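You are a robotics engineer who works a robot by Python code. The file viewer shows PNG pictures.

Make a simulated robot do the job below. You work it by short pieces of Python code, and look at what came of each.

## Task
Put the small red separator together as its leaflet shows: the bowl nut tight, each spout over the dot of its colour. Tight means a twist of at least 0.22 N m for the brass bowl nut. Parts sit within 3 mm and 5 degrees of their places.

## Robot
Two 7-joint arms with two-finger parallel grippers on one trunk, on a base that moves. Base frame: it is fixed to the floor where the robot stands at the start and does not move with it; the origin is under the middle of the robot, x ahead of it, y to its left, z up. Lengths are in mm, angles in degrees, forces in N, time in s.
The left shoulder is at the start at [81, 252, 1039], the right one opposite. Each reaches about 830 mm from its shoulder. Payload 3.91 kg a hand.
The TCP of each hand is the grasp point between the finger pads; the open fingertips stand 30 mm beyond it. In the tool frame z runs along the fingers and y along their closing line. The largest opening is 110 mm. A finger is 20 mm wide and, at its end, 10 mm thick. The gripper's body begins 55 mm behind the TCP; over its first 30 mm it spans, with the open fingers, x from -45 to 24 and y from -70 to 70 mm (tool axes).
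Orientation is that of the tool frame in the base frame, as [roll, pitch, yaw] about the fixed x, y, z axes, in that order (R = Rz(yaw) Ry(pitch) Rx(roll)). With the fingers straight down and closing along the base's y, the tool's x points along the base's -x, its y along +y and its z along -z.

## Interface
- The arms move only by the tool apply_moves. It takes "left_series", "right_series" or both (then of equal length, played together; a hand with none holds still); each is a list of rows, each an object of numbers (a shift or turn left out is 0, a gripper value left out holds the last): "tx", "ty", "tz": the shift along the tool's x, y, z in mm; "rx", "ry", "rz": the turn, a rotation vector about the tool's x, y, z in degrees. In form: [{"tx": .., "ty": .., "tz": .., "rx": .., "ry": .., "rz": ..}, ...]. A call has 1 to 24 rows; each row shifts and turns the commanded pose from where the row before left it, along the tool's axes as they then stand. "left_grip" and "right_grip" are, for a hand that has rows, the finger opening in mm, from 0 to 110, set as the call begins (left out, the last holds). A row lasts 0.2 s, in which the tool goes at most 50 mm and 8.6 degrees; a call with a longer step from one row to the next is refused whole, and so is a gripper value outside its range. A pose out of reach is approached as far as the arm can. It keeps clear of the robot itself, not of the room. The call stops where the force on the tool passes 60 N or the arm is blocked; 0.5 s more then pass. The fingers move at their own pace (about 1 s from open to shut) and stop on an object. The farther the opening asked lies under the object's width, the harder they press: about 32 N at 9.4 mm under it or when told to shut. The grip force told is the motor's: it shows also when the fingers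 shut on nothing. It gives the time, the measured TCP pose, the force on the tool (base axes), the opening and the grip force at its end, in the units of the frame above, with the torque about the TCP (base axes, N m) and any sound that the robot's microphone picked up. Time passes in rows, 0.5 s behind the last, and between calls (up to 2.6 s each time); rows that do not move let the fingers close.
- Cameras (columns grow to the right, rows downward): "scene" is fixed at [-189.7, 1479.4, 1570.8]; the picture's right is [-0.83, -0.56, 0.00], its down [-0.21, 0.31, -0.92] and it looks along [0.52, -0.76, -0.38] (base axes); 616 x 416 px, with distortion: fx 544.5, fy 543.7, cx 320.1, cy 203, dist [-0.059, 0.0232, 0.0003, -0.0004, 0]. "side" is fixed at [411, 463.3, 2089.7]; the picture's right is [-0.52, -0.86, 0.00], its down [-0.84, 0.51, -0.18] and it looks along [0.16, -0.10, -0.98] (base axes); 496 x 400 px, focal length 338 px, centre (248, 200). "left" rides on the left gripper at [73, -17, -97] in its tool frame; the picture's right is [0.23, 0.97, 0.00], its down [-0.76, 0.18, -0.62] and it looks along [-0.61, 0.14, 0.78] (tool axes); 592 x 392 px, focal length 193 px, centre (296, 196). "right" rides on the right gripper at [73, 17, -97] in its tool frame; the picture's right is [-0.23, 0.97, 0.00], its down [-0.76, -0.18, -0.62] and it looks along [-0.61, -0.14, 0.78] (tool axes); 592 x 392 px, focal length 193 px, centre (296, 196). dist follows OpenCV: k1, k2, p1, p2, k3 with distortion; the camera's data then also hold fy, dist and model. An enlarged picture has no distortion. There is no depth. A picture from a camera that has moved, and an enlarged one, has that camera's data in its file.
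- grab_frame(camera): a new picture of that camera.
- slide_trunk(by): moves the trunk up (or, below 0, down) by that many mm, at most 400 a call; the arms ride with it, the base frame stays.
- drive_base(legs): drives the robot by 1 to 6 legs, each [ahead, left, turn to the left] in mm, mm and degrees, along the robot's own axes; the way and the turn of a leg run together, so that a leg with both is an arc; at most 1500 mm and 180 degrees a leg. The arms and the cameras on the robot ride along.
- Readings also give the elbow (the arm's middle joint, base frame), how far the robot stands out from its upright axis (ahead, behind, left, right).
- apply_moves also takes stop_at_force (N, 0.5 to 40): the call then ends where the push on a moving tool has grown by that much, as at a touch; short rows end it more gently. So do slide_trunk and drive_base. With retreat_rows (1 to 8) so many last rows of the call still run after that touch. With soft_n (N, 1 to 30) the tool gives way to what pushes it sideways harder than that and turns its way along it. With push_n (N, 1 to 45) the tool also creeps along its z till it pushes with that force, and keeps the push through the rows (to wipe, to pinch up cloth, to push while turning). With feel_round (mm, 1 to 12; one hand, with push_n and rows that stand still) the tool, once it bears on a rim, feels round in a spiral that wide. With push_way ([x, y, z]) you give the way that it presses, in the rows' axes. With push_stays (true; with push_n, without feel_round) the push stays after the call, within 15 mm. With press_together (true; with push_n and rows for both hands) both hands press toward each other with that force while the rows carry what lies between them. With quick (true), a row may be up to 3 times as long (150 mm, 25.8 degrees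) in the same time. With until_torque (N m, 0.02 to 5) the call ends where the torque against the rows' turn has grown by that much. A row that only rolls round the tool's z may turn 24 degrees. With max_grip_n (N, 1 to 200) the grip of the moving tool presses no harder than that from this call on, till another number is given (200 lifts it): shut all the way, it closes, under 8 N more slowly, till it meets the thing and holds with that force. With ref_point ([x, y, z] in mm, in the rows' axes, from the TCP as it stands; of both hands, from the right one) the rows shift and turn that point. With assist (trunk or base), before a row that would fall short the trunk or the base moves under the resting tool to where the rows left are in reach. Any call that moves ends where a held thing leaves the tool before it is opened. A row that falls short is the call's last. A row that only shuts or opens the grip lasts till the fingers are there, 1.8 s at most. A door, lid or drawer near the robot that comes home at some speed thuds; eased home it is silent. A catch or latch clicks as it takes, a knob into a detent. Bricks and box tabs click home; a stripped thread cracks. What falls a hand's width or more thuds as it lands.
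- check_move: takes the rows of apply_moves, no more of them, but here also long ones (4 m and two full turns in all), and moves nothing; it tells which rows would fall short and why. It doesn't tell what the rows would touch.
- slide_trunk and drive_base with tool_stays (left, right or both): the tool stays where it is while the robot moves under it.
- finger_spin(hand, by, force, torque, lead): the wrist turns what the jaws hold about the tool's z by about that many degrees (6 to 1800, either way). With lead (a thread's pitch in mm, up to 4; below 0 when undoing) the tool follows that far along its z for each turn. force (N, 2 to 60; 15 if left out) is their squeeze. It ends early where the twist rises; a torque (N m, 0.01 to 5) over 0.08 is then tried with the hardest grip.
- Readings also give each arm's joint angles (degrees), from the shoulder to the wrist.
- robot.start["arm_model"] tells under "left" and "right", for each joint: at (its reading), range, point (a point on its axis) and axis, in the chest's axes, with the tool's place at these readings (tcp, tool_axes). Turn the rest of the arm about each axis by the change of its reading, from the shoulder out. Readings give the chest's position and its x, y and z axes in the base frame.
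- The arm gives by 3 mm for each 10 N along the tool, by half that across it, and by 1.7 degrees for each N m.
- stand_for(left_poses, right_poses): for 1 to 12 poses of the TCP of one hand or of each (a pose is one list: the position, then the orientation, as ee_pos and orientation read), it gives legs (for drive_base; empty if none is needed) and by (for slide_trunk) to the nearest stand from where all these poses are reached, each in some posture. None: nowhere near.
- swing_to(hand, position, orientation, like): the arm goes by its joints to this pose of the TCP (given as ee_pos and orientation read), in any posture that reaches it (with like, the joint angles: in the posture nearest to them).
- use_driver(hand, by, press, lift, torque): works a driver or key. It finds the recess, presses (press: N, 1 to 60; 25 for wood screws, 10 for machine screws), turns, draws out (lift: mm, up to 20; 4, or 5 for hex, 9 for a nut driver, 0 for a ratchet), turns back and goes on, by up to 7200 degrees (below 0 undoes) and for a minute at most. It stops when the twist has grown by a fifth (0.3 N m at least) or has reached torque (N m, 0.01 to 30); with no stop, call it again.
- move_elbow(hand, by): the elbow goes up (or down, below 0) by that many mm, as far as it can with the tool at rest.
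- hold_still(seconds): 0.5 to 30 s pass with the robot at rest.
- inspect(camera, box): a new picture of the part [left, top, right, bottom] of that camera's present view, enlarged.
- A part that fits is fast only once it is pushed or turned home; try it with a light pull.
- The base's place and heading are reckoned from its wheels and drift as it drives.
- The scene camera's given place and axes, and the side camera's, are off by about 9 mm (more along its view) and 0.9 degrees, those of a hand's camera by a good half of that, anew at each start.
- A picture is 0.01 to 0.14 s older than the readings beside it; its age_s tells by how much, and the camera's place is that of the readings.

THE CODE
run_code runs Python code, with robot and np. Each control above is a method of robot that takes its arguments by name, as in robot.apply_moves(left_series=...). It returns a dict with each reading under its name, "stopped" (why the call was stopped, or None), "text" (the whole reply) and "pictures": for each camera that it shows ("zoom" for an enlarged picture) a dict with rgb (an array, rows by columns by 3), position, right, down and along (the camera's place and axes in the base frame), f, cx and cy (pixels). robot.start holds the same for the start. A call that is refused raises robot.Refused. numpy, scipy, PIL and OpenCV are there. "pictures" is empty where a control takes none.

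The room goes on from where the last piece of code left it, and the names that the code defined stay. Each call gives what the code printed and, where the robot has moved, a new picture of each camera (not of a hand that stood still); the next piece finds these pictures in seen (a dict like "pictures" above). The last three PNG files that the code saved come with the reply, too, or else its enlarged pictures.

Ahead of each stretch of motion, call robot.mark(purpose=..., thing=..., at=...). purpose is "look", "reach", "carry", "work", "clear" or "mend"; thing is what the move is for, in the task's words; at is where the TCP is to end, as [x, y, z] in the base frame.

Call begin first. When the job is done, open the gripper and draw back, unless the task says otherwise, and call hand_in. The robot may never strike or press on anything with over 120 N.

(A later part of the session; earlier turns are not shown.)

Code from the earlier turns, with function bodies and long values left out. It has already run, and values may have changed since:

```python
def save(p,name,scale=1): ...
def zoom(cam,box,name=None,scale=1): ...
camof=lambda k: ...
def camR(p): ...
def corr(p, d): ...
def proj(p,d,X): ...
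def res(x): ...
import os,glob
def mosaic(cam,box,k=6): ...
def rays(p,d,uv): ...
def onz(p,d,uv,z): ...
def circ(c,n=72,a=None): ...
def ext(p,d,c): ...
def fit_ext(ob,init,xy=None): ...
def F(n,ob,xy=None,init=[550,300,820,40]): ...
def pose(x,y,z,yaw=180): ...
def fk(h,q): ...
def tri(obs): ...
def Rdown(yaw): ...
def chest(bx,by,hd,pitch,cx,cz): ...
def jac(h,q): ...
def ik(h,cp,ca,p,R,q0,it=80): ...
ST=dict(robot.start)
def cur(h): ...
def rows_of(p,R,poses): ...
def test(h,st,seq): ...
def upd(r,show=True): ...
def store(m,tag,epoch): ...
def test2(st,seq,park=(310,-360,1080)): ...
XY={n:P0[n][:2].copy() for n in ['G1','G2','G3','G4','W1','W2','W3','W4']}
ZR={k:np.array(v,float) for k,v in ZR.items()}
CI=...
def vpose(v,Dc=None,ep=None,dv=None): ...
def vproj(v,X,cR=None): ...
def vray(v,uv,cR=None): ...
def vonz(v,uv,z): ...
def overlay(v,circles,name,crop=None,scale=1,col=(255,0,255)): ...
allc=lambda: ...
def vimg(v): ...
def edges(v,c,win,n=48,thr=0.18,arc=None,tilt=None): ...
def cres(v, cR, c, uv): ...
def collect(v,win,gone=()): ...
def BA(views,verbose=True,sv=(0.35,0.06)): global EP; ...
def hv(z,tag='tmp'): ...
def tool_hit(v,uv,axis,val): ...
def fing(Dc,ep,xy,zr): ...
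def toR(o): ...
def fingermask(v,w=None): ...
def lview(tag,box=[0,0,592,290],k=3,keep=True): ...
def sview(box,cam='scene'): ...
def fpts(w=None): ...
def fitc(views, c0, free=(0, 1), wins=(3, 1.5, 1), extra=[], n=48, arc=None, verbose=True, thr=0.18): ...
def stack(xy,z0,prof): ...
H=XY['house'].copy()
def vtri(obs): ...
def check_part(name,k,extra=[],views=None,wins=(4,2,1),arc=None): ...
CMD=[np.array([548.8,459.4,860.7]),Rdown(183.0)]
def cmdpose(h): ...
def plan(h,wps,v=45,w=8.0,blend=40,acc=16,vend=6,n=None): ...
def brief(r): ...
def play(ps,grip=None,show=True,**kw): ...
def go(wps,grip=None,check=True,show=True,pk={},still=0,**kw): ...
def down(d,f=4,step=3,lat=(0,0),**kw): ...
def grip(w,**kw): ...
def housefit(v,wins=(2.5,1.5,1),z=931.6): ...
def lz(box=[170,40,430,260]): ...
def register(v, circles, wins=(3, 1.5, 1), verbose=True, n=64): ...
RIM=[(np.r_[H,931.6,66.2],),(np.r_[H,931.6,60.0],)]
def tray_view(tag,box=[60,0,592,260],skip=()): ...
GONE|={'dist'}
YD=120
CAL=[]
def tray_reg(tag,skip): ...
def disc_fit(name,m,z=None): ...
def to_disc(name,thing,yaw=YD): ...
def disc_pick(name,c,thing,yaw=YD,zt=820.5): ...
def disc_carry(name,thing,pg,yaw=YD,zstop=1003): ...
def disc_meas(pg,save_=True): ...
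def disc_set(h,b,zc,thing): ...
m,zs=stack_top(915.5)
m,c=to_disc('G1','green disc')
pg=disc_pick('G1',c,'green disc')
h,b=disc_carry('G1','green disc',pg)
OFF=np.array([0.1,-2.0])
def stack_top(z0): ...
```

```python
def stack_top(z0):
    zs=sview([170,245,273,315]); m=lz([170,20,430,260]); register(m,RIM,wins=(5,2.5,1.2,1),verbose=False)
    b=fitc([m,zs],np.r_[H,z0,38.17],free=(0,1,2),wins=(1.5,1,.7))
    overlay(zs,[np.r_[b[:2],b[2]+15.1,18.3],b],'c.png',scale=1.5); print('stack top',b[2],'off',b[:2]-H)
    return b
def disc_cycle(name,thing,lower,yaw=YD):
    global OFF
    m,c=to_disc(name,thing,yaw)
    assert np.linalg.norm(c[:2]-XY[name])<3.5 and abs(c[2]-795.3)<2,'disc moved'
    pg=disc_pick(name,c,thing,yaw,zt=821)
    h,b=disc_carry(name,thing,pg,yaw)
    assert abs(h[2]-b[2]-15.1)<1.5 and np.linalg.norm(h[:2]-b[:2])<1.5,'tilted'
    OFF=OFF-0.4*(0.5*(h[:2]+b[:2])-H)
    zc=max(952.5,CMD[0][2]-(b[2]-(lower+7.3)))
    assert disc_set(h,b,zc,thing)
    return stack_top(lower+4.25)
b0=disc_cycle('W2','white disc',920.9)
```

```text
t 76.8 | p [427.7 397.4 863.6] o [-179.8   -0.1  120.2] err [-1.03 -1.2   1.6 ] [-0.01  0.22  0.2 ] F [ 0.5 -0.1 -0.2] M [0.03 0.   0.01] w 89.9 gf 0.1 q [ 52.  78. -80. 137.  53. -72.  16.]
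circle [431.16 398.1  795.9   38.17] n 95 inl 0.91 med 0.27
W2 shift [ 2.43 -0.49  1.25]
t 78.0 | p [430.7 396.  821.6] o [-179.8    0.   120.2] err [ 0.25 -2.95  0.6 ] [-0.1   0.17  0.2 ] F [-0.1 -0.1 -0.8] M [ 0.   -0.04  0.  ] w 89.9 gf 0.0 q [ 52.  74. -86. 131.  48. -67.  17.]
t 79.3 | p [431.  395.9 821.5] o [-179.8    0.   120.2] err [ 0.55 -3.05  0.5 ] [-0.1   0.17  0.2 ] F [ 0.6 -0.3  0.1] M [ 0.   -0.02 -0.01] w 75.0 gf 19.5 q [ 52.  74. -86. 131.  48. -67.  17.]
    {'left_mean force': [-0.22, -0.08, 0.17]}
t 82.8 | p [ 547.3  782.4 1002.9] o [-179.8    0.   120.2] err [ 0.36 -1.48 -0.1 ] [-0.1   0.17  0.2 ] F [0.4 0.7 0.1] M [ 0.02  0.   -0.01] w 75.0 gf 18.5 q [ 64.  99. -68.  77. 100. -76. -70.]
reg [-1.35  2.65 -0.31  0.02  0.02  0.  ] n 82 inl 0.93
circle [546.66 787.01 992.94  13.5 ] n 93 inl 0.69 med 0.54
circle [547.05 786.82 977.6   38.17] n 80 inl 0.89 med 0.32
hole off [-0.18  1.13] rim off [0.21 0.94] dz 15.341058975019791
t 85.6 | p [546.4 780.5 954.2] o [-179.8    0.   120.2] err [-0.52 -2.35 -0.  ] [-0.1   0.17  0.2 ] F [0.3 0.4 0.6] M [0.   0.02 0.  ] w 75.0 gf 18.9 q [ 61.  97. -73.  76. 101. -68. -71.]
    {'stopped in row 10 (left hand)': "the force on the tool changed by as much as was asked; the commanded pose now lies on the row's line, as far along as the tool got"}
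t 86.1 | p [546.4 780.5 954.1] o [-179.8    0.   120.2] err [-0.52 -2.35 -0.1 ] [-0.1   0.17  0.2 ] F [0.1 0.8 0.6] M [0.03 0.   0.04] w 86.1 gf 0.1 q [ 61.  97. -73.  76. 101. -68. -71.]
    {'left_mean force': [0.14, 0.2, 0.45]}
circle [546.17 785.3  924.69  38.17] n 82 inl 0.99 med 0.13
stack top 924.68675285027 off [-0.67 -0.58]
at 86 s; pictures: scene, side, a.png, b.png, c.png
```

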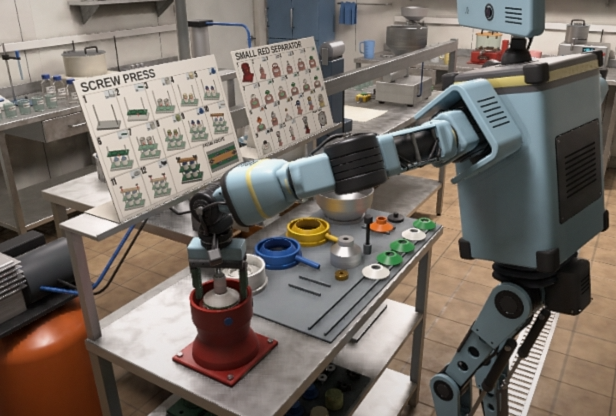

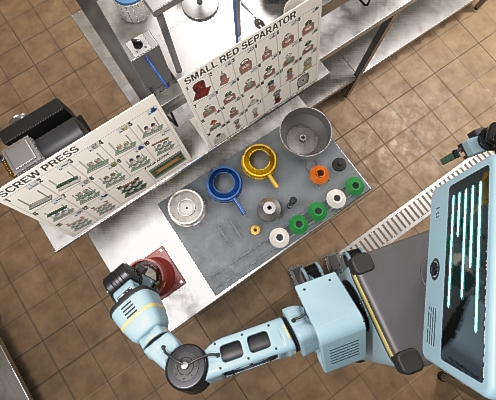

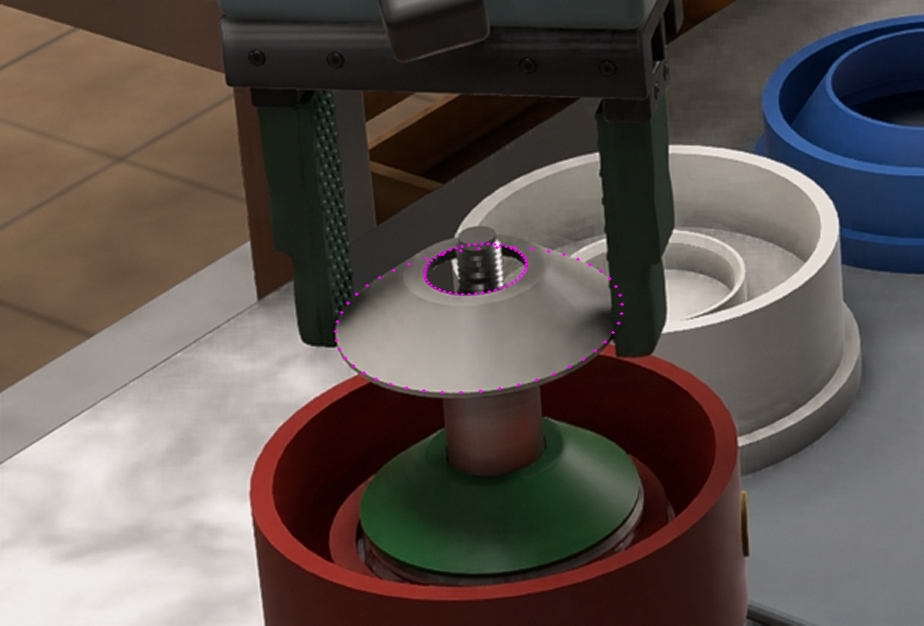

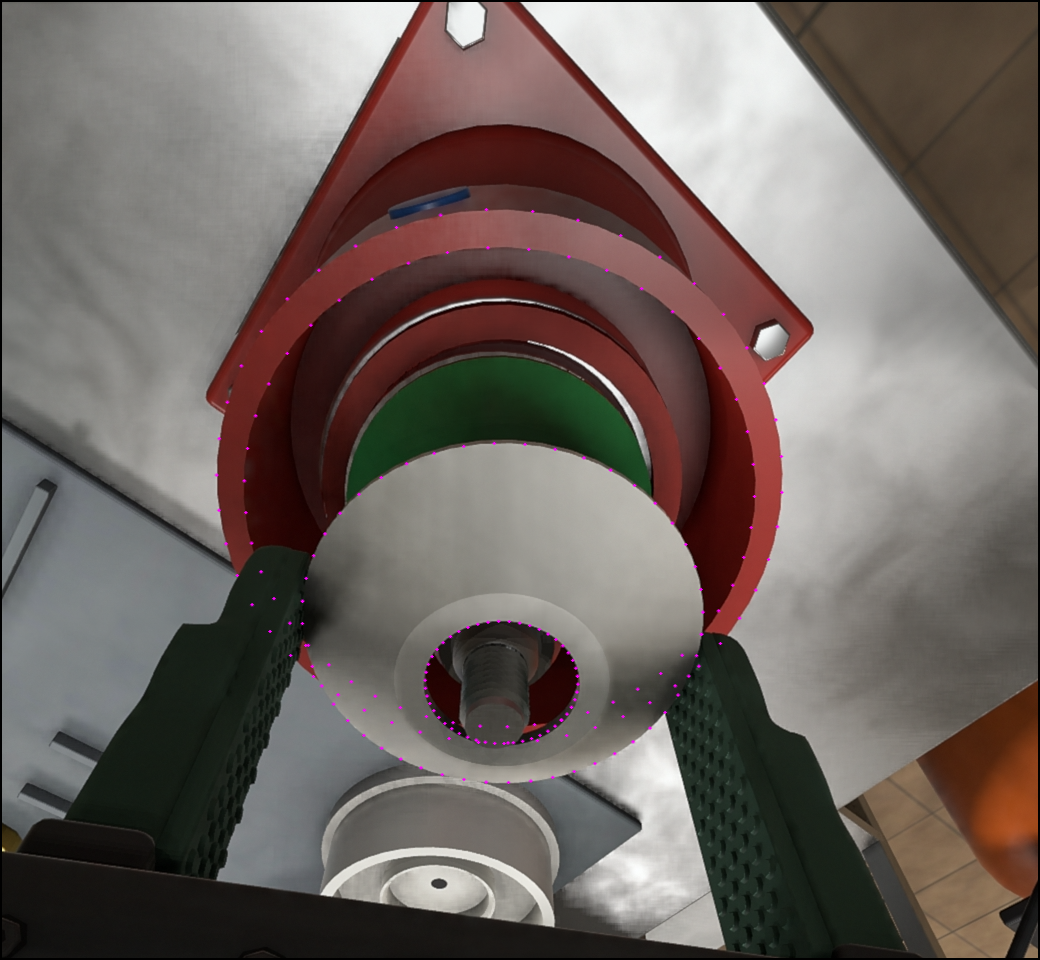

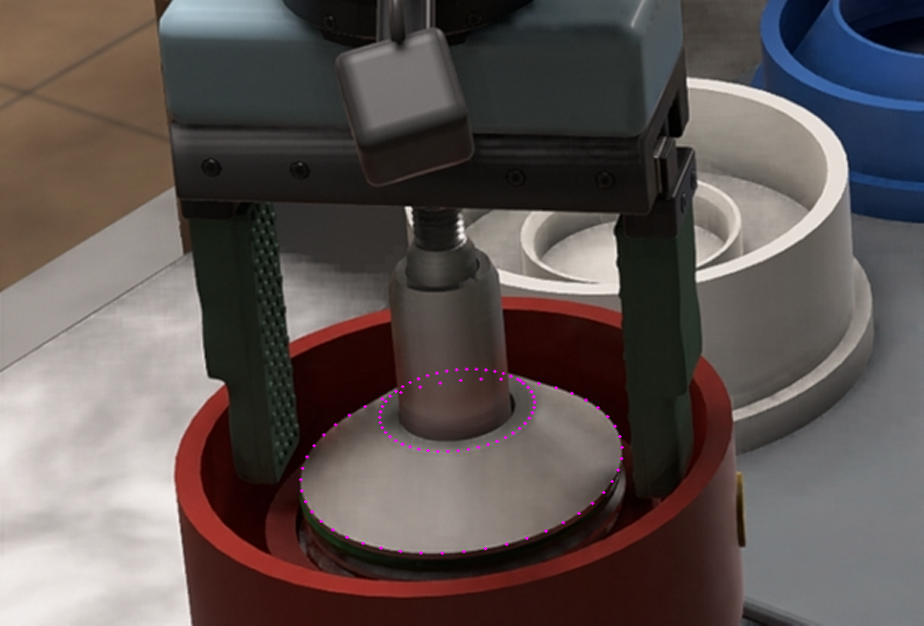

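```python
def disc_cycle(name,thing,lower,yaw=YD):
    global OFF
    m,c=to_disc(name,thing,yaw)
    assert np.linalg.norm(c[:2]-XY[name])<4 and abs(c[2]-795.3)<2.5,'disc moved'
    pg=disc_pick(name,c,thing,yaw,zt=821)
    h,b=disc_carry(name,thing,pg,yaw)
    assert abs(h[2]-b[2]-15.1)<1.5 and np.linalg.norm(h[:2]-b[:2])<1.5,'tilted'
    OFF=OFF-0.3*(0.5*(h[:2]+b[:2])-H)
    zc=max(952.5,CMD[0][2]-(b[2]-(lower+8.5)))
    assert disc_set(h,b,zc,thing)
    return stack_top(lower+4.1)
m,c=to_disc('G2','green disc',124)
overlay(m,[np.r_[XY[n],ZR[k]] for n,k in CI if n not in GONE],'a.png')
zs=sview([320,195,423,280]); save(zs,'b.png',2)
```

```text
t 90.3 | p [437.1 215.9 863.2] o [-179.9    0.1  123.7] err [-1.75 -2.48  1.2 ] [-0.14  0.03 -0.3 ] F [-0.5  0.3  0.5] M [0.   0.03 0.  ] w 90.1 gf 0.0 q [ 56.  41. -79. 128.  51. -94.  37.]
circle [440.56 219.19 794.98  38.17] n 96 inl 0.97 med 0.37
G2 shift [1.71 0.81 0.33]
at 90 s; pictures: scene, left, side, a.png, b.png
```

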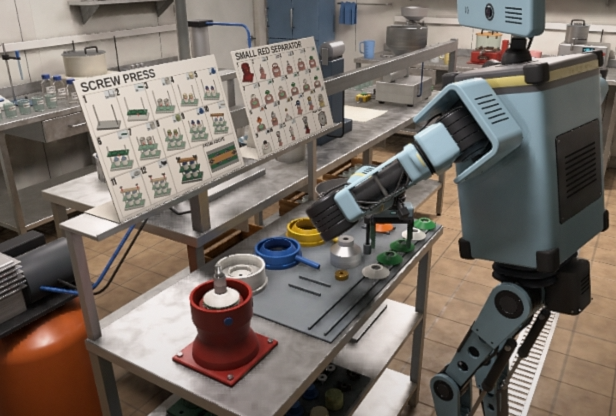

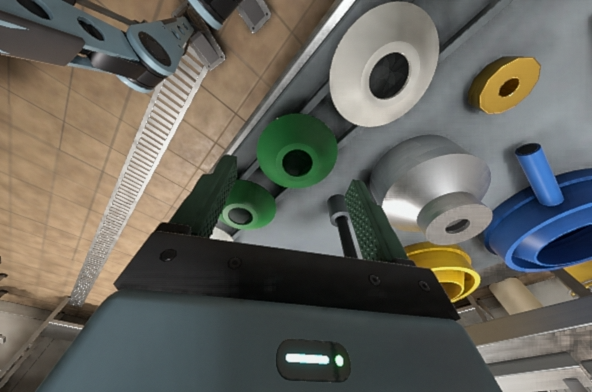

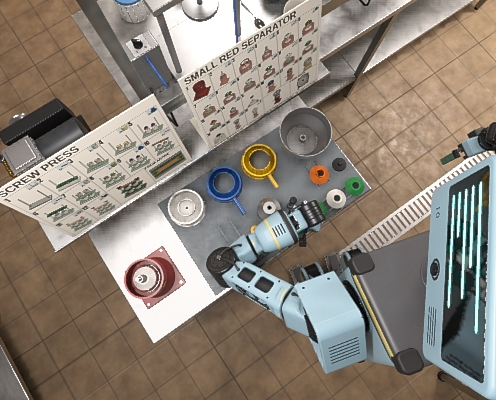

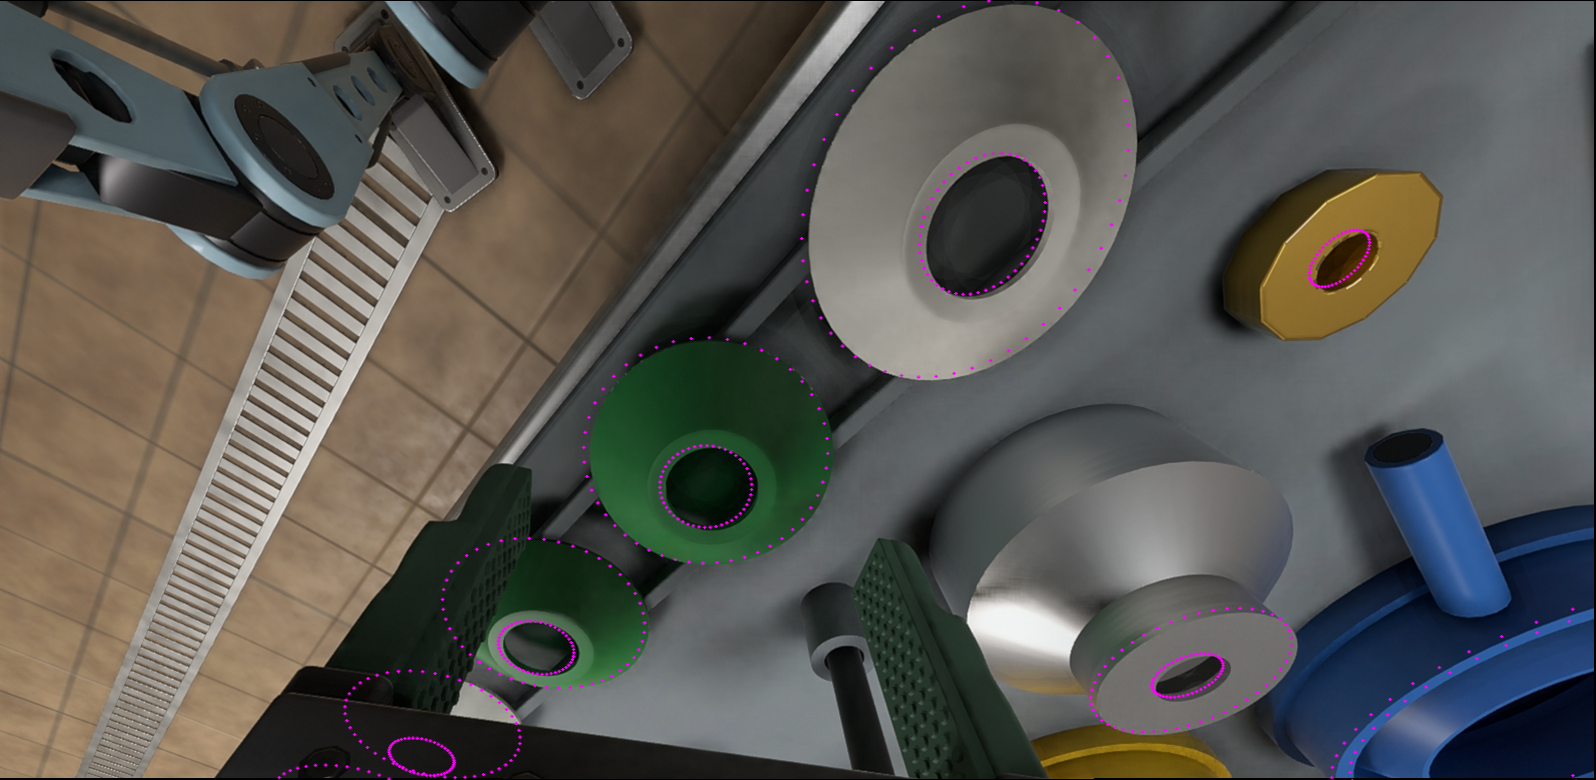

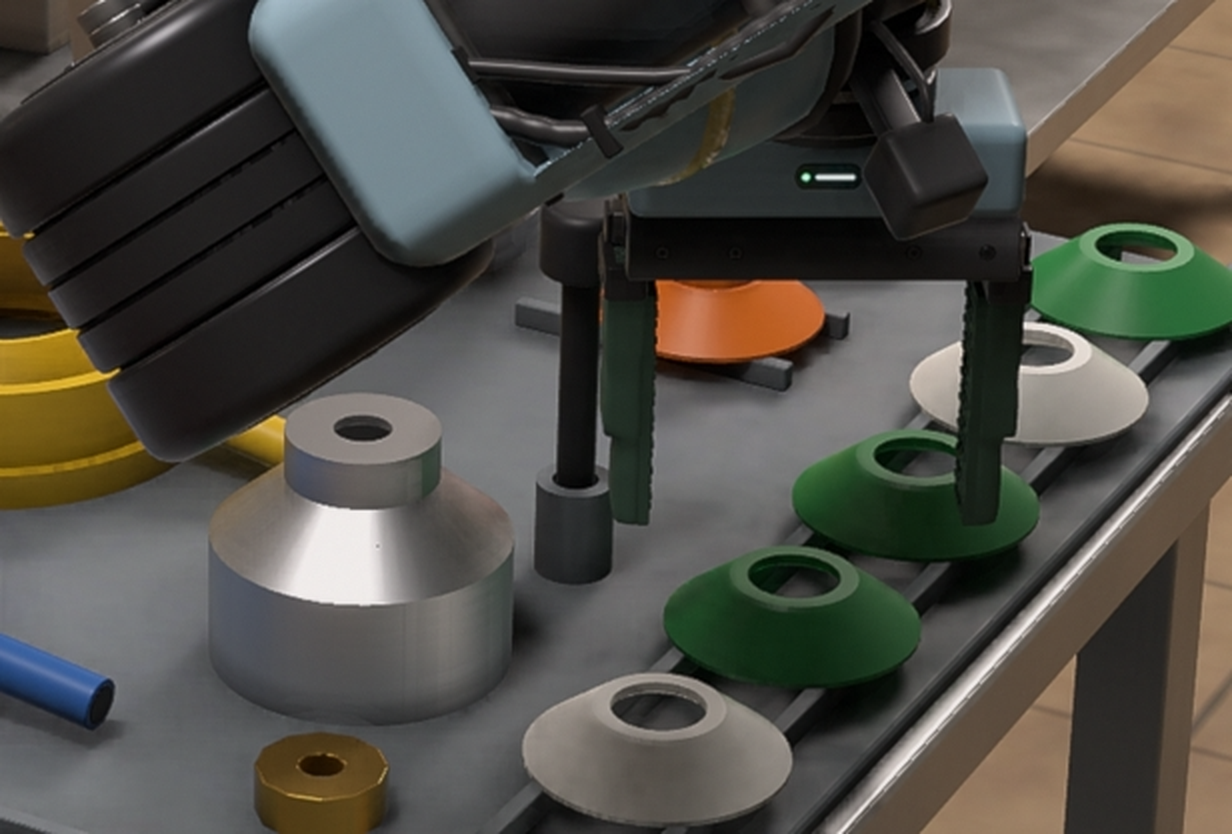

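```python
print(ST['left_elbow'])
def disc_rest(name,thing,lower,c,yaw=YD):
    global OFF
    assert np.linalg.norm(c[:2]-XY[name])<4 and abs(c[2]-795.3)<2.5,'disc moved'
    pg=disc_pick(name,c,thing,yaw,zt=821)
    h,b=disc_carry(name,thing,pg,yaw)
    assert abs(h[2]-b[2]-15.1)<1.5 and np.linalg.norm(h[:2]-b[:2])<1.5,'tilted'
    OFF=OFF-0.3*(0.5*(h[:2]+b[:2])-H)
    zc=max(952.5,CMD[0][2]-(b[2]-(lower+8.5)))
    assert disc_set(h,b,zc,thing)
    return stack_top(lower+4.1)
b0=disc_rest('G2','green disc',924.7,c,124)
```

```text
[433.6, 526.0, 1051.5]
t 91.4 | p [438.7 218.7 822.4] o [-179.9    0.   123.8] err [-1.88 -1.08  1.4 ] [-0.06  0.08 -0.2 ] F [0.4 0.2 0. ] M [-0.02 -0.01 -0.03] w 90.1 gf 0.0 q [ 53.  41. -81. 123.  46. -89.  35.]
t 92.7 | p [438.6 218.6 822.5] o [-179.9    0.1  123.8] err [-1.98 -1.18  1.5 ] [-0.14  0.03 -0.2 ] F [0.9 0.2 0.2] M [-0.02 -0.05  0.01] w 75.3 gf 19.2 q [ 53.  41. -81. 123.  46. -89.  35.]
    {'left_mean force': [0.1, 0.02, 0.08]}
t 97.2 | p [ 548.4  781.7 1002.4] o [-179.7   -0.1  119.8] err [ 1.47 -1.77 -0.6 ] [-0.06  0.31 -0.2 ] F [0.4 0.1 1. ] M [ 0.   -0.01  0.  ] w 75.3 gf 18.9 q [ 63.  99. -68.  78. 100. -76. -70.]
reg [-2.59  1.56 -1.47 -0.03  0.01  0.  ] n 81 inl 0.88
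circle [547.33 784.55 989.91  13.5 ] n 88 inl 0.61 med 0.80
circle [547.74 784.4  974.51  38.17] n 79 inl 0.72 med 0.51
hole off [ 0.49 -1.33] rim off [ 0.91 -1.49] dz 15.395609045512401
t 99.5 | p [545.7 784.8 962. ] o [-179.7   -0.1  119.8] err [-0.54 -0.08  0.31] [-0.06  0.31 -0.2 ] F [-0.1  0.9  0.9] M [ 0.02 -0.01 -0.02] w 75.3 gf 18.3 q [ 61.  98. -72.  76. 101. -69. -72.]
t 100.0 | p [546.  784.8 961.6] o [-179.7   -0.1  119.8] err [-0.24 -0.08 -0.09] [-0.06  0.31 -0.2 ] F [ 0.4 -0.2 -0.1] M [-0.01 -0.01  0.01] w 86.0 gf 0.0 q [ 61.  97. -72.  76. 101. -69. -72.]
    {'left_mean force': [0.01, 0.02, -0.05]}
circle [546.14 786.01 929.03  38.17] n 82 inl 0.89 med 0.31
stack top 929.0272635366401 off [-0.7   0.12]
at 100 s; pictures: scene, left, side, a.png, b.png, c.png
```

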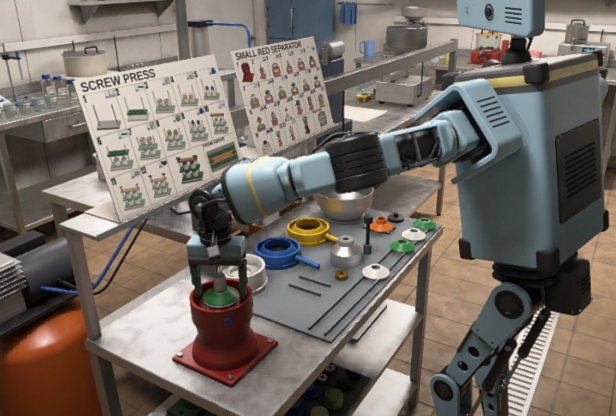

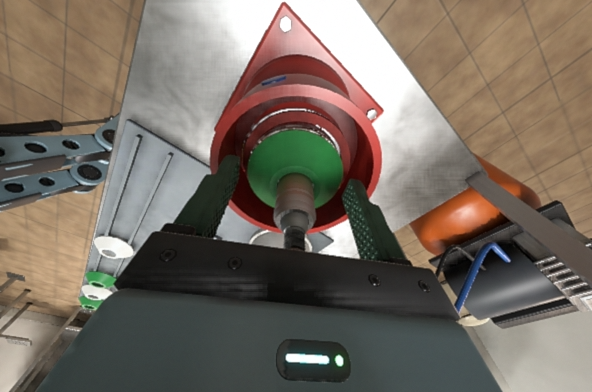

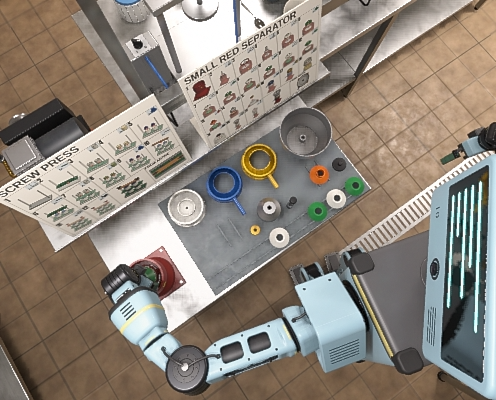

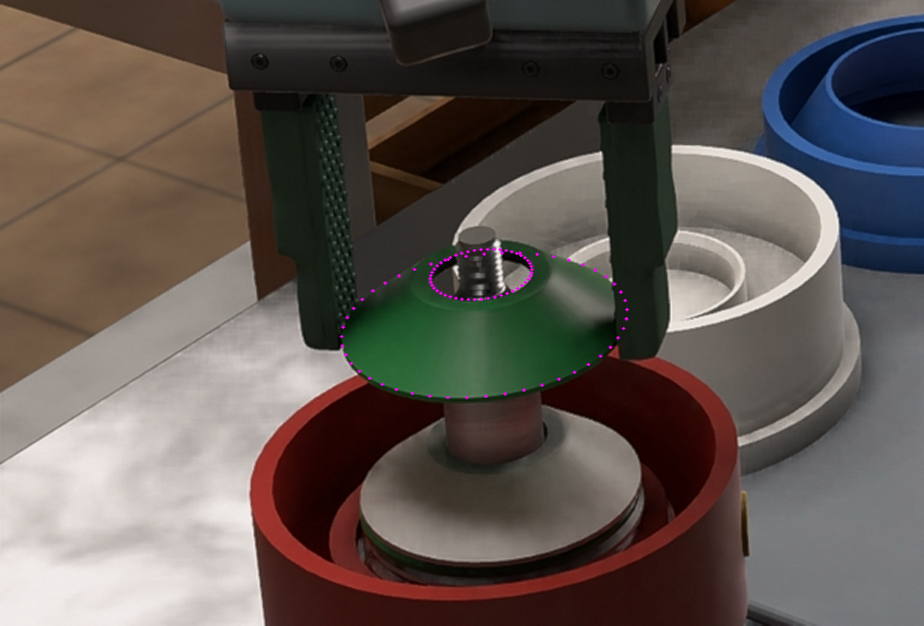

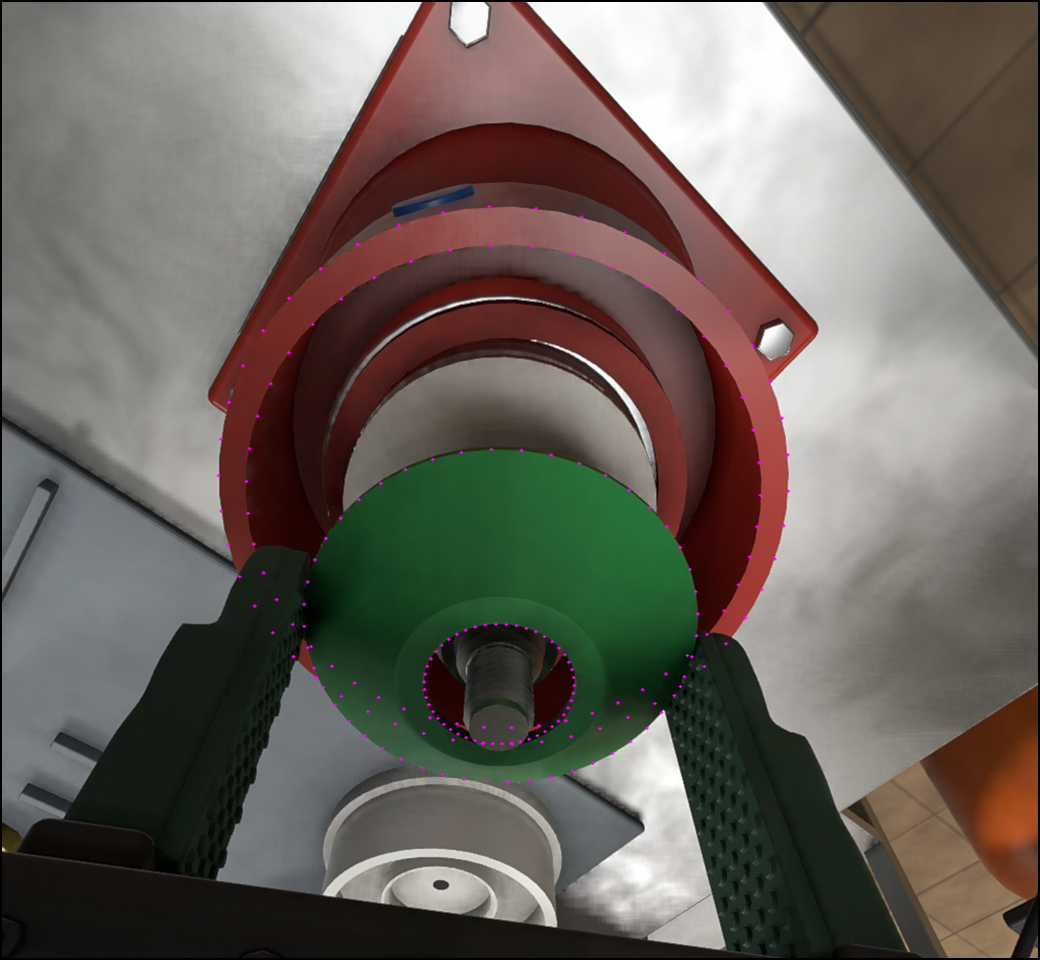

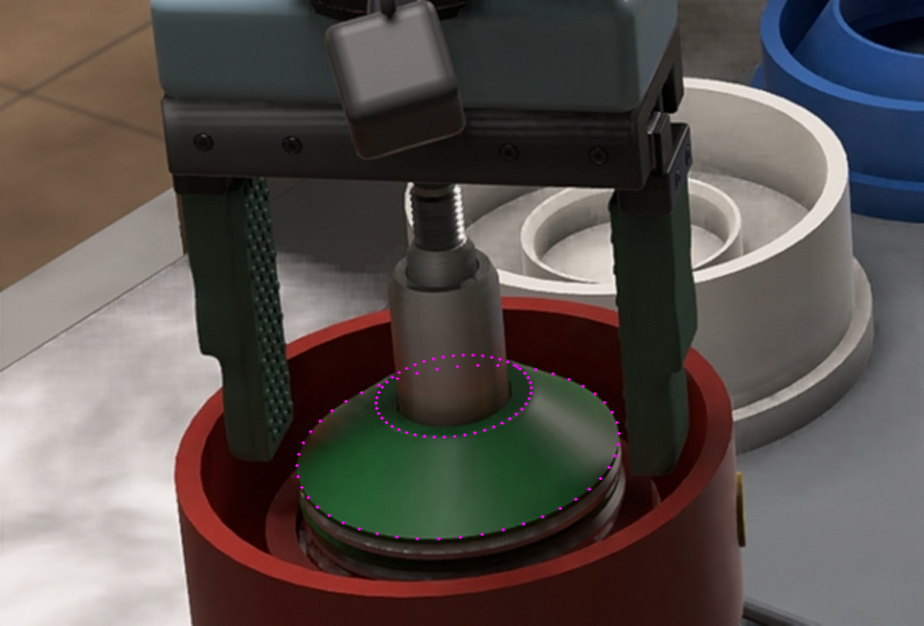

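```python
def disc_rest(name,thing,lower,c,yaw=YD):
    global OFF
    assert np.linalg.norm(c[:2]-XY[name])<4 and abs(c[2]-795.3)<2.5,'disc moved'
    pg=disc_pick(name,c,thing,yaw,zt=820)
    h,b=disc_carry(name,thing,pg,yaw)
    assert abs(h[2]-b[2]-15.1)<1.5 and np.linalg.norm(h[:2]-b[:2])<1.5,'tilted'
    OFF=OFF-0.3*(0.5*(h[:2]+b[:2])-H)
    zc=max(952.5,CMD[0][2]-(b[2]-(lower+8.5)))
    assert disc_set(h,b,zc,thing)
    return stack_top(lower+4.1)
m,c=to_disc('W3','white disc')
b0=disc_rest('W3','white disc',929.0,c)
os.remove('a.png'); os.remove('b.png')
```

```text
t 103.9 | p [434.3 305.3 863.4] o [-179.7   -0.1  119.8] err [ 0.49 -3.19  1.4 ] [-0.06  0.31 -0.2 ] F [ 0.3 -0.1 -0.1] M [ 0.02  0.01 -0.03] w 90.0 gf 0.0 q [ 52.  59. -76. 135.  51. -86.  26.]
circle [436.07 308.44 796.5   38.17] n 96 inl 0.92 med 0.28
W3 shift [ 2.26 -0.06  1.85]
t 104.9 | p [433.4 307.8 821.4] o [-179.6    0.   119.8] err [-1.29 -1.66  1.4 ] [-0.2   0.35 -0.2 ] F [ 0.1  1.6 -0.9] M [0.01 0.01 0.02] w 90.0 gf 0.1 q [ 48.  57. -78. 130.  46. -82.  24.]
t 106.3 | p [433.3 307.7 821.5] o [-179.6    0.   119.8] err [-1.39 -1.76  1.5 ] [-0.2   0.35 -0.2 ] F [-0.7  0.  -0.3] M [-0.02  0.01 -0.03] w 74.9 gf 18.7 q [ 48.  57. -78. 130.  46. -82.  24.]
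    {'left_mean force': [0.05, 0.13, 0.05]}
CHECK: left hand would fall short: row 5 (row 5: joint 4 at its end (1 is at the shoulder); short by 45.0 mm and 0.0 degrees; another posture of the arm reaches the last pose; with assist the robot looks for a place from which the rows are in reach)
Traceback (most recent call last):
  File "code51", line 13, in <module>
    b0=disc_rest('W3','white disc',929.0,c)
  File "code51", line 6, in disc_rest
    h,b=disc_carry(name,thing,pg,yaw)
        ~~~~~~~~~~^^^^^^^^^^^^^^^^^^^
  File "code44", line 17, in disc_carry
    r=go(wps,pk=dict(v=48))
  File "code33", line 57, in go
    if 'every row is in reach' not in c['text']: print('CHECK:',c['text']); raise RuntimeError('not in reach')
                                                                            ^^^^^^^^^^^^^^^^^^^^^^^^^^^^^^^^^^
RuntimeError: not in reach
at 106 s; pictures: scene, left, side, 413_zoom.png, 414_zoom.png, 415_zoom.png
```

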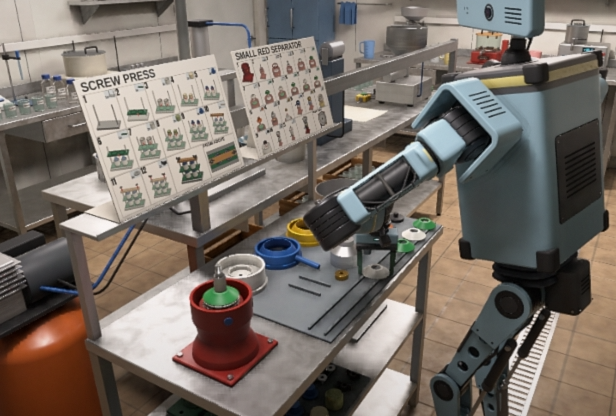

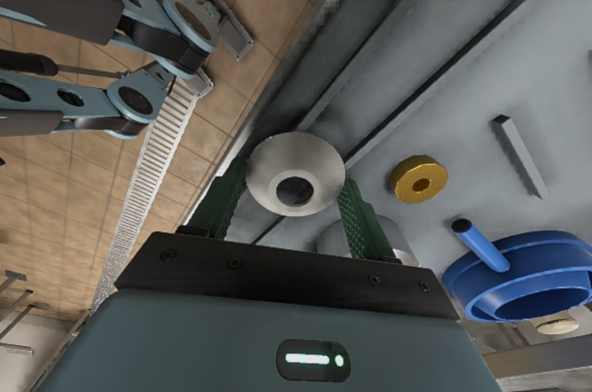

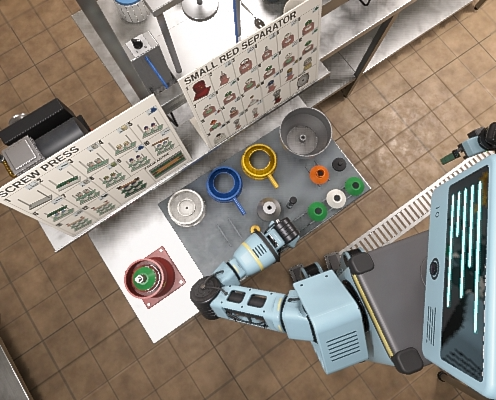

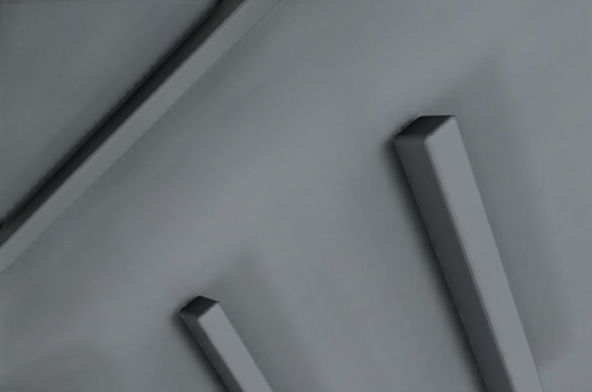

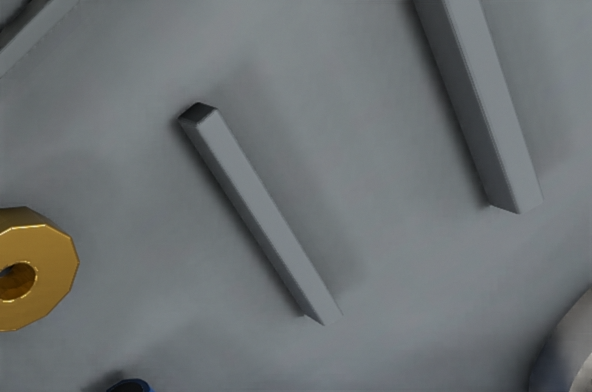

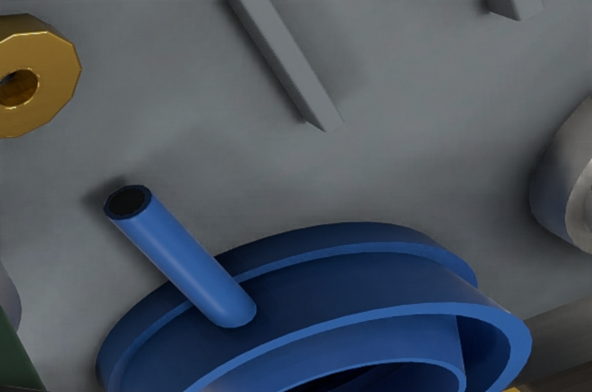

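```python
def disc_carry(name,thing,pg,yaw=YD,zstop=1003):
    d=XY[name]; u=(d-H)/np.linalg.norm(d-H); L=np.linalg.norm(d-H); T=H+OFF
    robot.mark(purpose='carry',thing=thing,at=[T[0],T[1],965])
    if d[1]>290: wps=[((d[0]+2,d[1]+4,872),yaw,22),((505,500,965),yaw,60)]
    else: wps=[((d[0]+3,d[1]+5,975),yaw,45),((520,380,1010),yaw,90)]
    wps+=[((535,680,1052),YD,50),((*T,1054),YD,18),((*T,zstop),YD)]
    r=go(wps,pk=dict(v=48))
    return disc_meas(pg)
pg=cur('left')[0]
h,b=disc_carry('W3','white disc',pg)
assert abs(h[2]-b[2]-15.1)<1.5 and np.linalg.norm(h[:2]-b[:2])<1.5,'tilted'
assert disc_set(h,b,CMD[0][2]-(b[2]-(929+8.5)),'white disc')
b0=stack_top(933.1)
os.remove('a.png'); os.remove('b.png')
```

```text
t 109.9 | p [ 546.   781.1 1003.9] o [-179.6    0.   119.8] err [-0.72 -2.79  0.9 ] [-0.2   0.35 -0.2 ] F [ 0.   0.5 -0.7] M [ 0.   -0.01 -0.03] w 74.8 gf 18.9 q [ 60. 100. -66.  78. 101. -75. -71.]
reg [-2.05  1.89  0.15 -0.06  0.01  0.  ] n 82 inl 0.88
circle [545.14 785.96 992.5   13.5 ] n 87 inl 0.71 med 0.42
circle [545.37 785.9  977.47  38.17] n 81 inl 0.89 med 0.30
hole off [-1.7   0.08] rim off [-1.47  0.01] dz 15.02734539555604
t 111.9 | p [548.  782.4 963.1] o [-179.6    0.   119.8] err [-0.31 -1.45  0.07] [-0.2   0.35 -0.2 ] F [-1.1 -0.3  0.1] M [0.02 0.01 0.02] w 74.8 gf 18.9 q [ 58.  97. -69.  76. 102. -70. -72.]
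t 112.4 | p [548.1 782.4 963.1] o [-179.7    0.   119.8] err [-0.21 -1.45  0.07] [-0.15  0.26 -0.2 ] F [ 0.9  0.1 -0.3] M [-0.02 -0.02 -0.02] w 85.9 gf 0.1 q [ 58.  97. -69.  76. 102. -70. -72.]
    {'left_mean force': [0.55, 0.38, -0.13]}
circle [548.63 785.41 932.19  38.17] n 63 inl 0.75 med 0.27
stack top 932.1894483791781 off [ 1.79 -0.47]
at 112 s; pictures: scene, left, side, c.png
```

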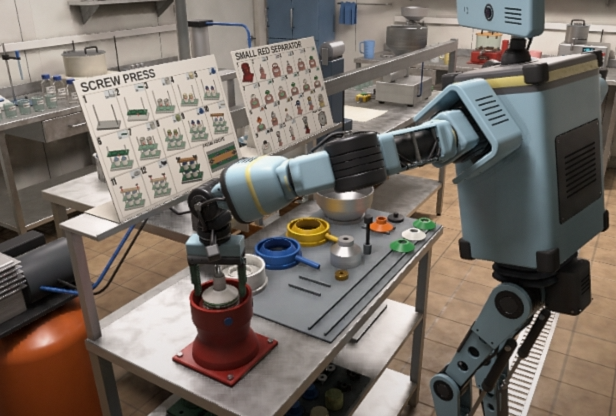

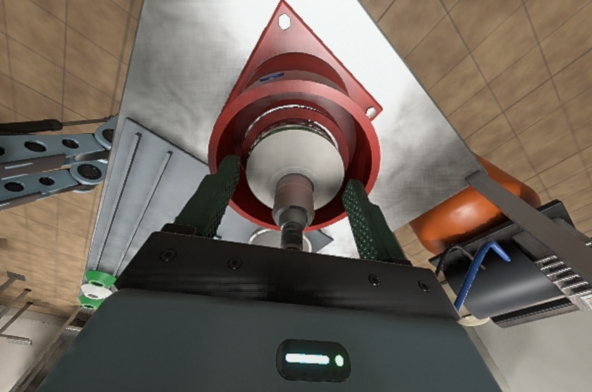

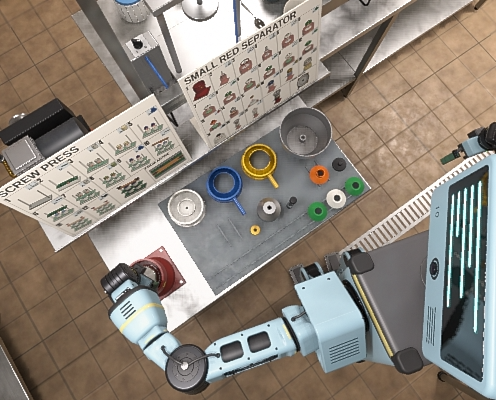

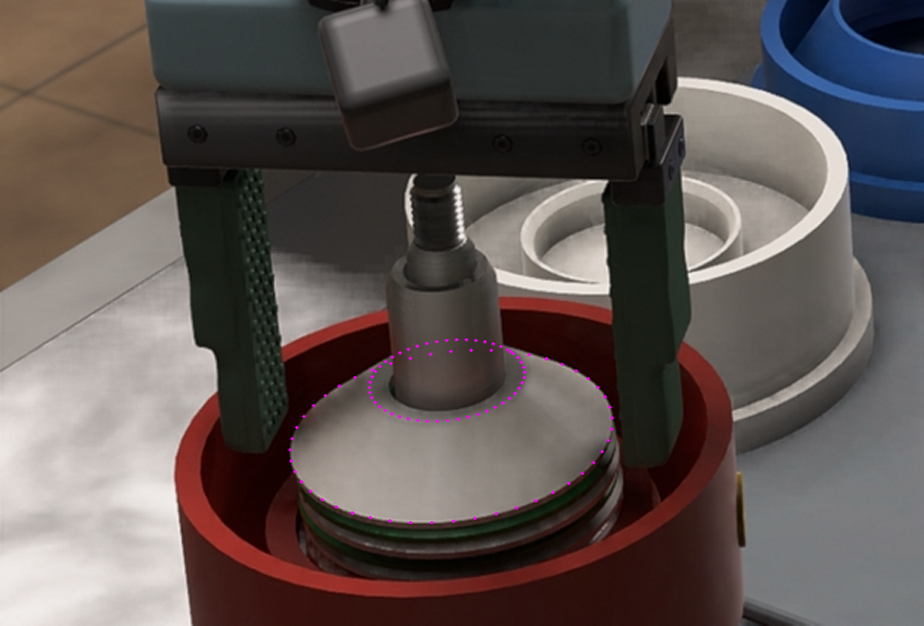

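```python
def disc_set(h,b,zc,thing):
    off=0.5*(h[:2]+b[:2])-H
    assert np.linalg.norm(off)<4.5
    p,R=cmdpose('left')
    r=down(p[2]-zc,f=4,step=5,lat=-0.75*off)
    if r['stopped'] and CMD[0][2]>zc+3: print('early stop'); return False
    robot.mark(purpose='clear',thing=thing,at=[H[0],H[1],1055])
    r=grip(86)
    return True
def to_disc(name,thing,yaw=YD):
    p,R=cmdpose('left'); d=XY[name]
    robot.mark(purpose='reach',thing=thing,at=[d[0],d[1],820])
    wps=[((p[0],p[1],1055),None,22),((530,660,1045),yaw,60),((d[0]+14,d[1]+30,985),yaw,65),((d[0]+1,d[1],862),yaw)]
    r=go(wps,grip=90,pk=dict(v=48))
    m=tray_reg('over'+name,name); c=disc_fit(name,m); CAL.append(m)
    return m,c
OFF=np.array([0.3,-1.9])
m,c=to_disc('G3','green disc')
b0=disc_rest('G3','green disc',933.1,c)
os.remove('a.png'); os.remove('b.png')
```

```text
t 117.0 | p [443.6 125.8 863.1] o [-179.7    0.   119.8] err [-1.36 -2.45  1.1 ] [-0.15  0.26 -0.2 ] F [0.5 0.3 0.2] M [-0.01  0.02 -0.01] w 89.8 gf 0.0 q [ 66.  26. -87. 117.  55. -92.  41.]
circle [445.48 128.43 795.18  38.17] n 96 inl 0.96 med 0.43
G3 shift [1.52 0.18 0.53]
t 118.3 | p [444.7 128.1 822.9] o [-179.7    0.   119.8] err [-0.7  -1.24  2.9 ] [-0.15  0.26 -0.2 ] F [-0.3 -0.2  0.4] M [-0.02 -0.01 -0.02] w 89.8 gf 0.1 q [ 64.  25. -90. 112.  52. -88.  39.]
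t 119.4 | p [444.7 128.1 822.8] o [-179.7    0.   119.8] err [-0.7  -1.24  2.8 ] [-0.15  0.26 -0.2 ] F [-0.1  0.4  1.5] M [0.02 0.01 0.01] w 74.9 gf 15.2 q [ 64.  25. -90. 112.  52. -88.  39.]
    {'left_mean force': [0.12, 0.0, -0.08]}
t 124.1 | p [ 547.   782.1 1003.1] o [-179.7    0.   119.8] err [-0.14 -1.88  0.1 ] [-0.15  0.26 -0.2 ] F [ 0.  -0.7 -0.3] M [ 0.    0.   -0.01] w 74.9 gf 15.8 q [ 73.  98. -76.  77.  98. -77. -70.]
reg [-2.03  2.23 -0.71  0.02  0.04  0.  ] n 81 inl 0.89
circle [546.24 785.63 991.11  13.5 ] n 88 inl 0.66 med 0.71
circle [546.75 785.42 975.58  38.17] n 79 inl 0.80 med 0.35
hole off [-0.6  -0.25] rim off [-0.09 -0.46] dz 15.531117531891823
t 125.9 | p [547.7 783.9 967.4] o [-179.7    0.   119.8] err [ 0.3  -0.35 -1.62] [-0.15  0.26 -0.2 ] F [-0.5 -0.5  1.1] M [0.   0.01 0.  ] w 74.9 gf 15.7 q [ 70.  97. -79.  76.  99. -72. -71.]
t 126.5 | p [547.7 783.9 967.4] o [-179.7    0.   119.8] err [ 0.3  -0.35 -1.62] [-0.15  0.26 -0.2 ] F [0.3 0.  0.6] M [0.   0.03 0.  ] w 86.2 gf 0.0 q [ 70.  97. -79.  76.  99. -72. -71.]
    {'left_mean force': [0.35, 0.31, 0.03]}
circle [547.6  785.26 936.16  38.17] n 59 inl 0.75 med 0.28
stack top 936.1603783035135 off [ 0.76 -0.62]
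at 127 s; pictures: scene, left, side, c.png
```

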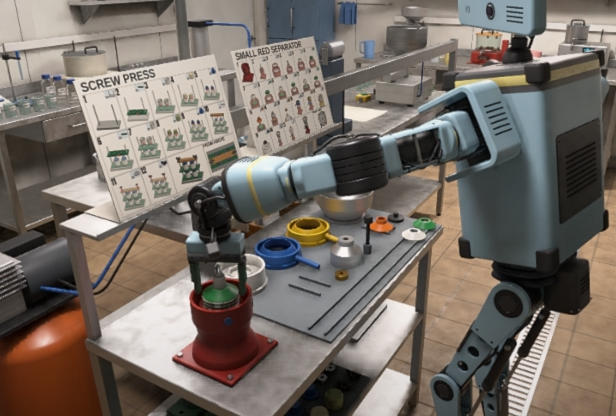

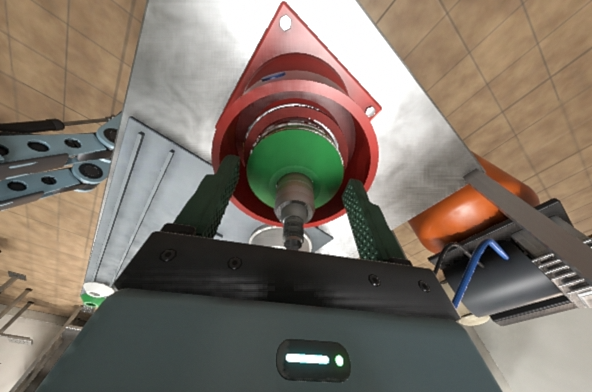

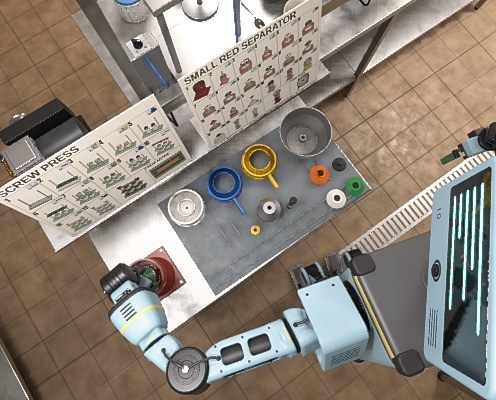

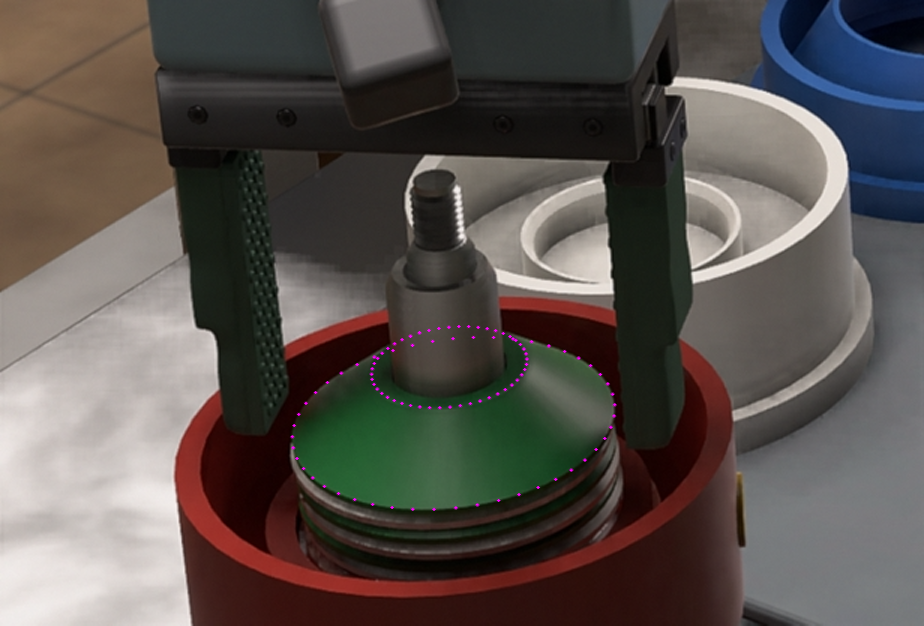

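```python
def disc_rest(name,thing,lower,c,yaw=YD,zt=818.5):
    global OFF
    assert np.linalg.norm(c[:2]-XY[name])<4 and abs(c[2]-795.3)<2.5,'disc moved'
    pg=disc_pick(name,c,thing,yaw,zt=zt)
    h,b=disc_carry(name,thing,pg,yaw)
    assert abs(h[2]-b[2]-15.1)<1.5 and np.linalg.norm(h[:2]-b[:2])<1.5,'tilted'
    OFF=OFF-0.3*(0.5*(h[:2]+b[:2])-H)
    zc=max(952.5,CMD[0][2]-(b[2]-(lower+8.5)))
    assert disc_set(h,b,zc,thing)
    return stack_top(lower+4.0)
m,c=to_disc('W4','white disc')
b0=disc_rest('W4','white disc',936.6,c)
os.remove('a.png'); os.remove('b.png')
```

```text
t 131.3 | p [449.6  38.4 863.2] o [-179.7    0.   119.8] err [-0.54  0.28  1.2 ] [-0.15  0.26 -0.2 ] F [ 0.6 -0.5 -0.3] M [-0.01  0.02 -0.04] w 89.8 gf 0.1 q [ 72.  10. -92. 101.  60. -89.  43.]
circle [450.55  38.38 795.4   38.17] n 96 inl 0.96 med 0.37
W4 shift [1.41 0.26 0.74]
t 132.6 | p [448.5  36.4 819.7] o [-179.7   -0.1  119.8] err [-1.61 -1.71  1.2 ] [-0.06  0.31 -0.2 ] F [ 0.3 -0.3 -0.3] M [-0.04  0.    0.02] w 89.8 gf 0.1 q [ 69.  10. -94.  96.  56. -85.  41.]
t 133.8 | p [448.   35.9 819.6] o [-179.7   -0.1  119.8] err [-2.11 -2.21  1.1 ] [-0.06  0.31 -0.2 ] F [-0.3 -0.8  1.6] M [ 0.01 -0.04  0.01] w 75.1 gf 19.0 q [ 69.  10. -94.  96.  56. -85.  41.]
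    {'left_mean force': [-0.13, -0.22, -0.09]}
t 139.0 | p [ 547.   782.9 1002.9] o [-179.7   -0.1  119.8] err [-0.24 -1.19 -0.1 ] [-0.06  0.31 -0.2 ] F [-0.7  0.5 -0.5] M [ 0.01  0.02 -0.03] w 75.0 gf 18.7 q [ 74.  99. -77.  77.  97. -77. -70.]
reg [-2.74  1.56  0.02 -0.06  0.01  0.  ] n 83 inl 0.90
circle [545.11 787.   993.95  13.5 ] n 90 inl 0.70 med 0.45
circle [545.25 786.96 978.89  38.17] n 75 inl 0.89 med 0.32
hole off [-1.73  1.11] rim off [-1.59  1.08] dz 15.061642049576676
t 140.7 | p [548.4 782.6 969.4] o [-179.7   -0.1  119.8] err [-0.09 -0.67  0.19] [-0.06  0.31 -0.2 ] F [ 0.5 -0.1  2.3] M [0.02 0.01 0.03] w 75.1 gf 18.6 q [ 72.  97. -80.  76.  99. -72. -71.]
t 141.3 | p [548.4 782.4 969.3] o [-179.7   -0.1  119.8] err [-0.09 -0.87  0.09] [-0.06  0.31 -0.2 ] F [ 0.5 -0.3  0.1] M [ 0.02  0.02 -0.01] w 86.1 gf 0.0 q [ 72.  97. -80.  76.  99. -72. -71.]
    {'left_mean force': [0.16, -0.25, 0.42]}
circle [547.91 785.72 940.41  38.17] n 86 inl 0.90 med 0.16
stack top 940.4102815884987 off [ 1.07 -0.16]
at 141 s; pictures: scene, side, c.png
```

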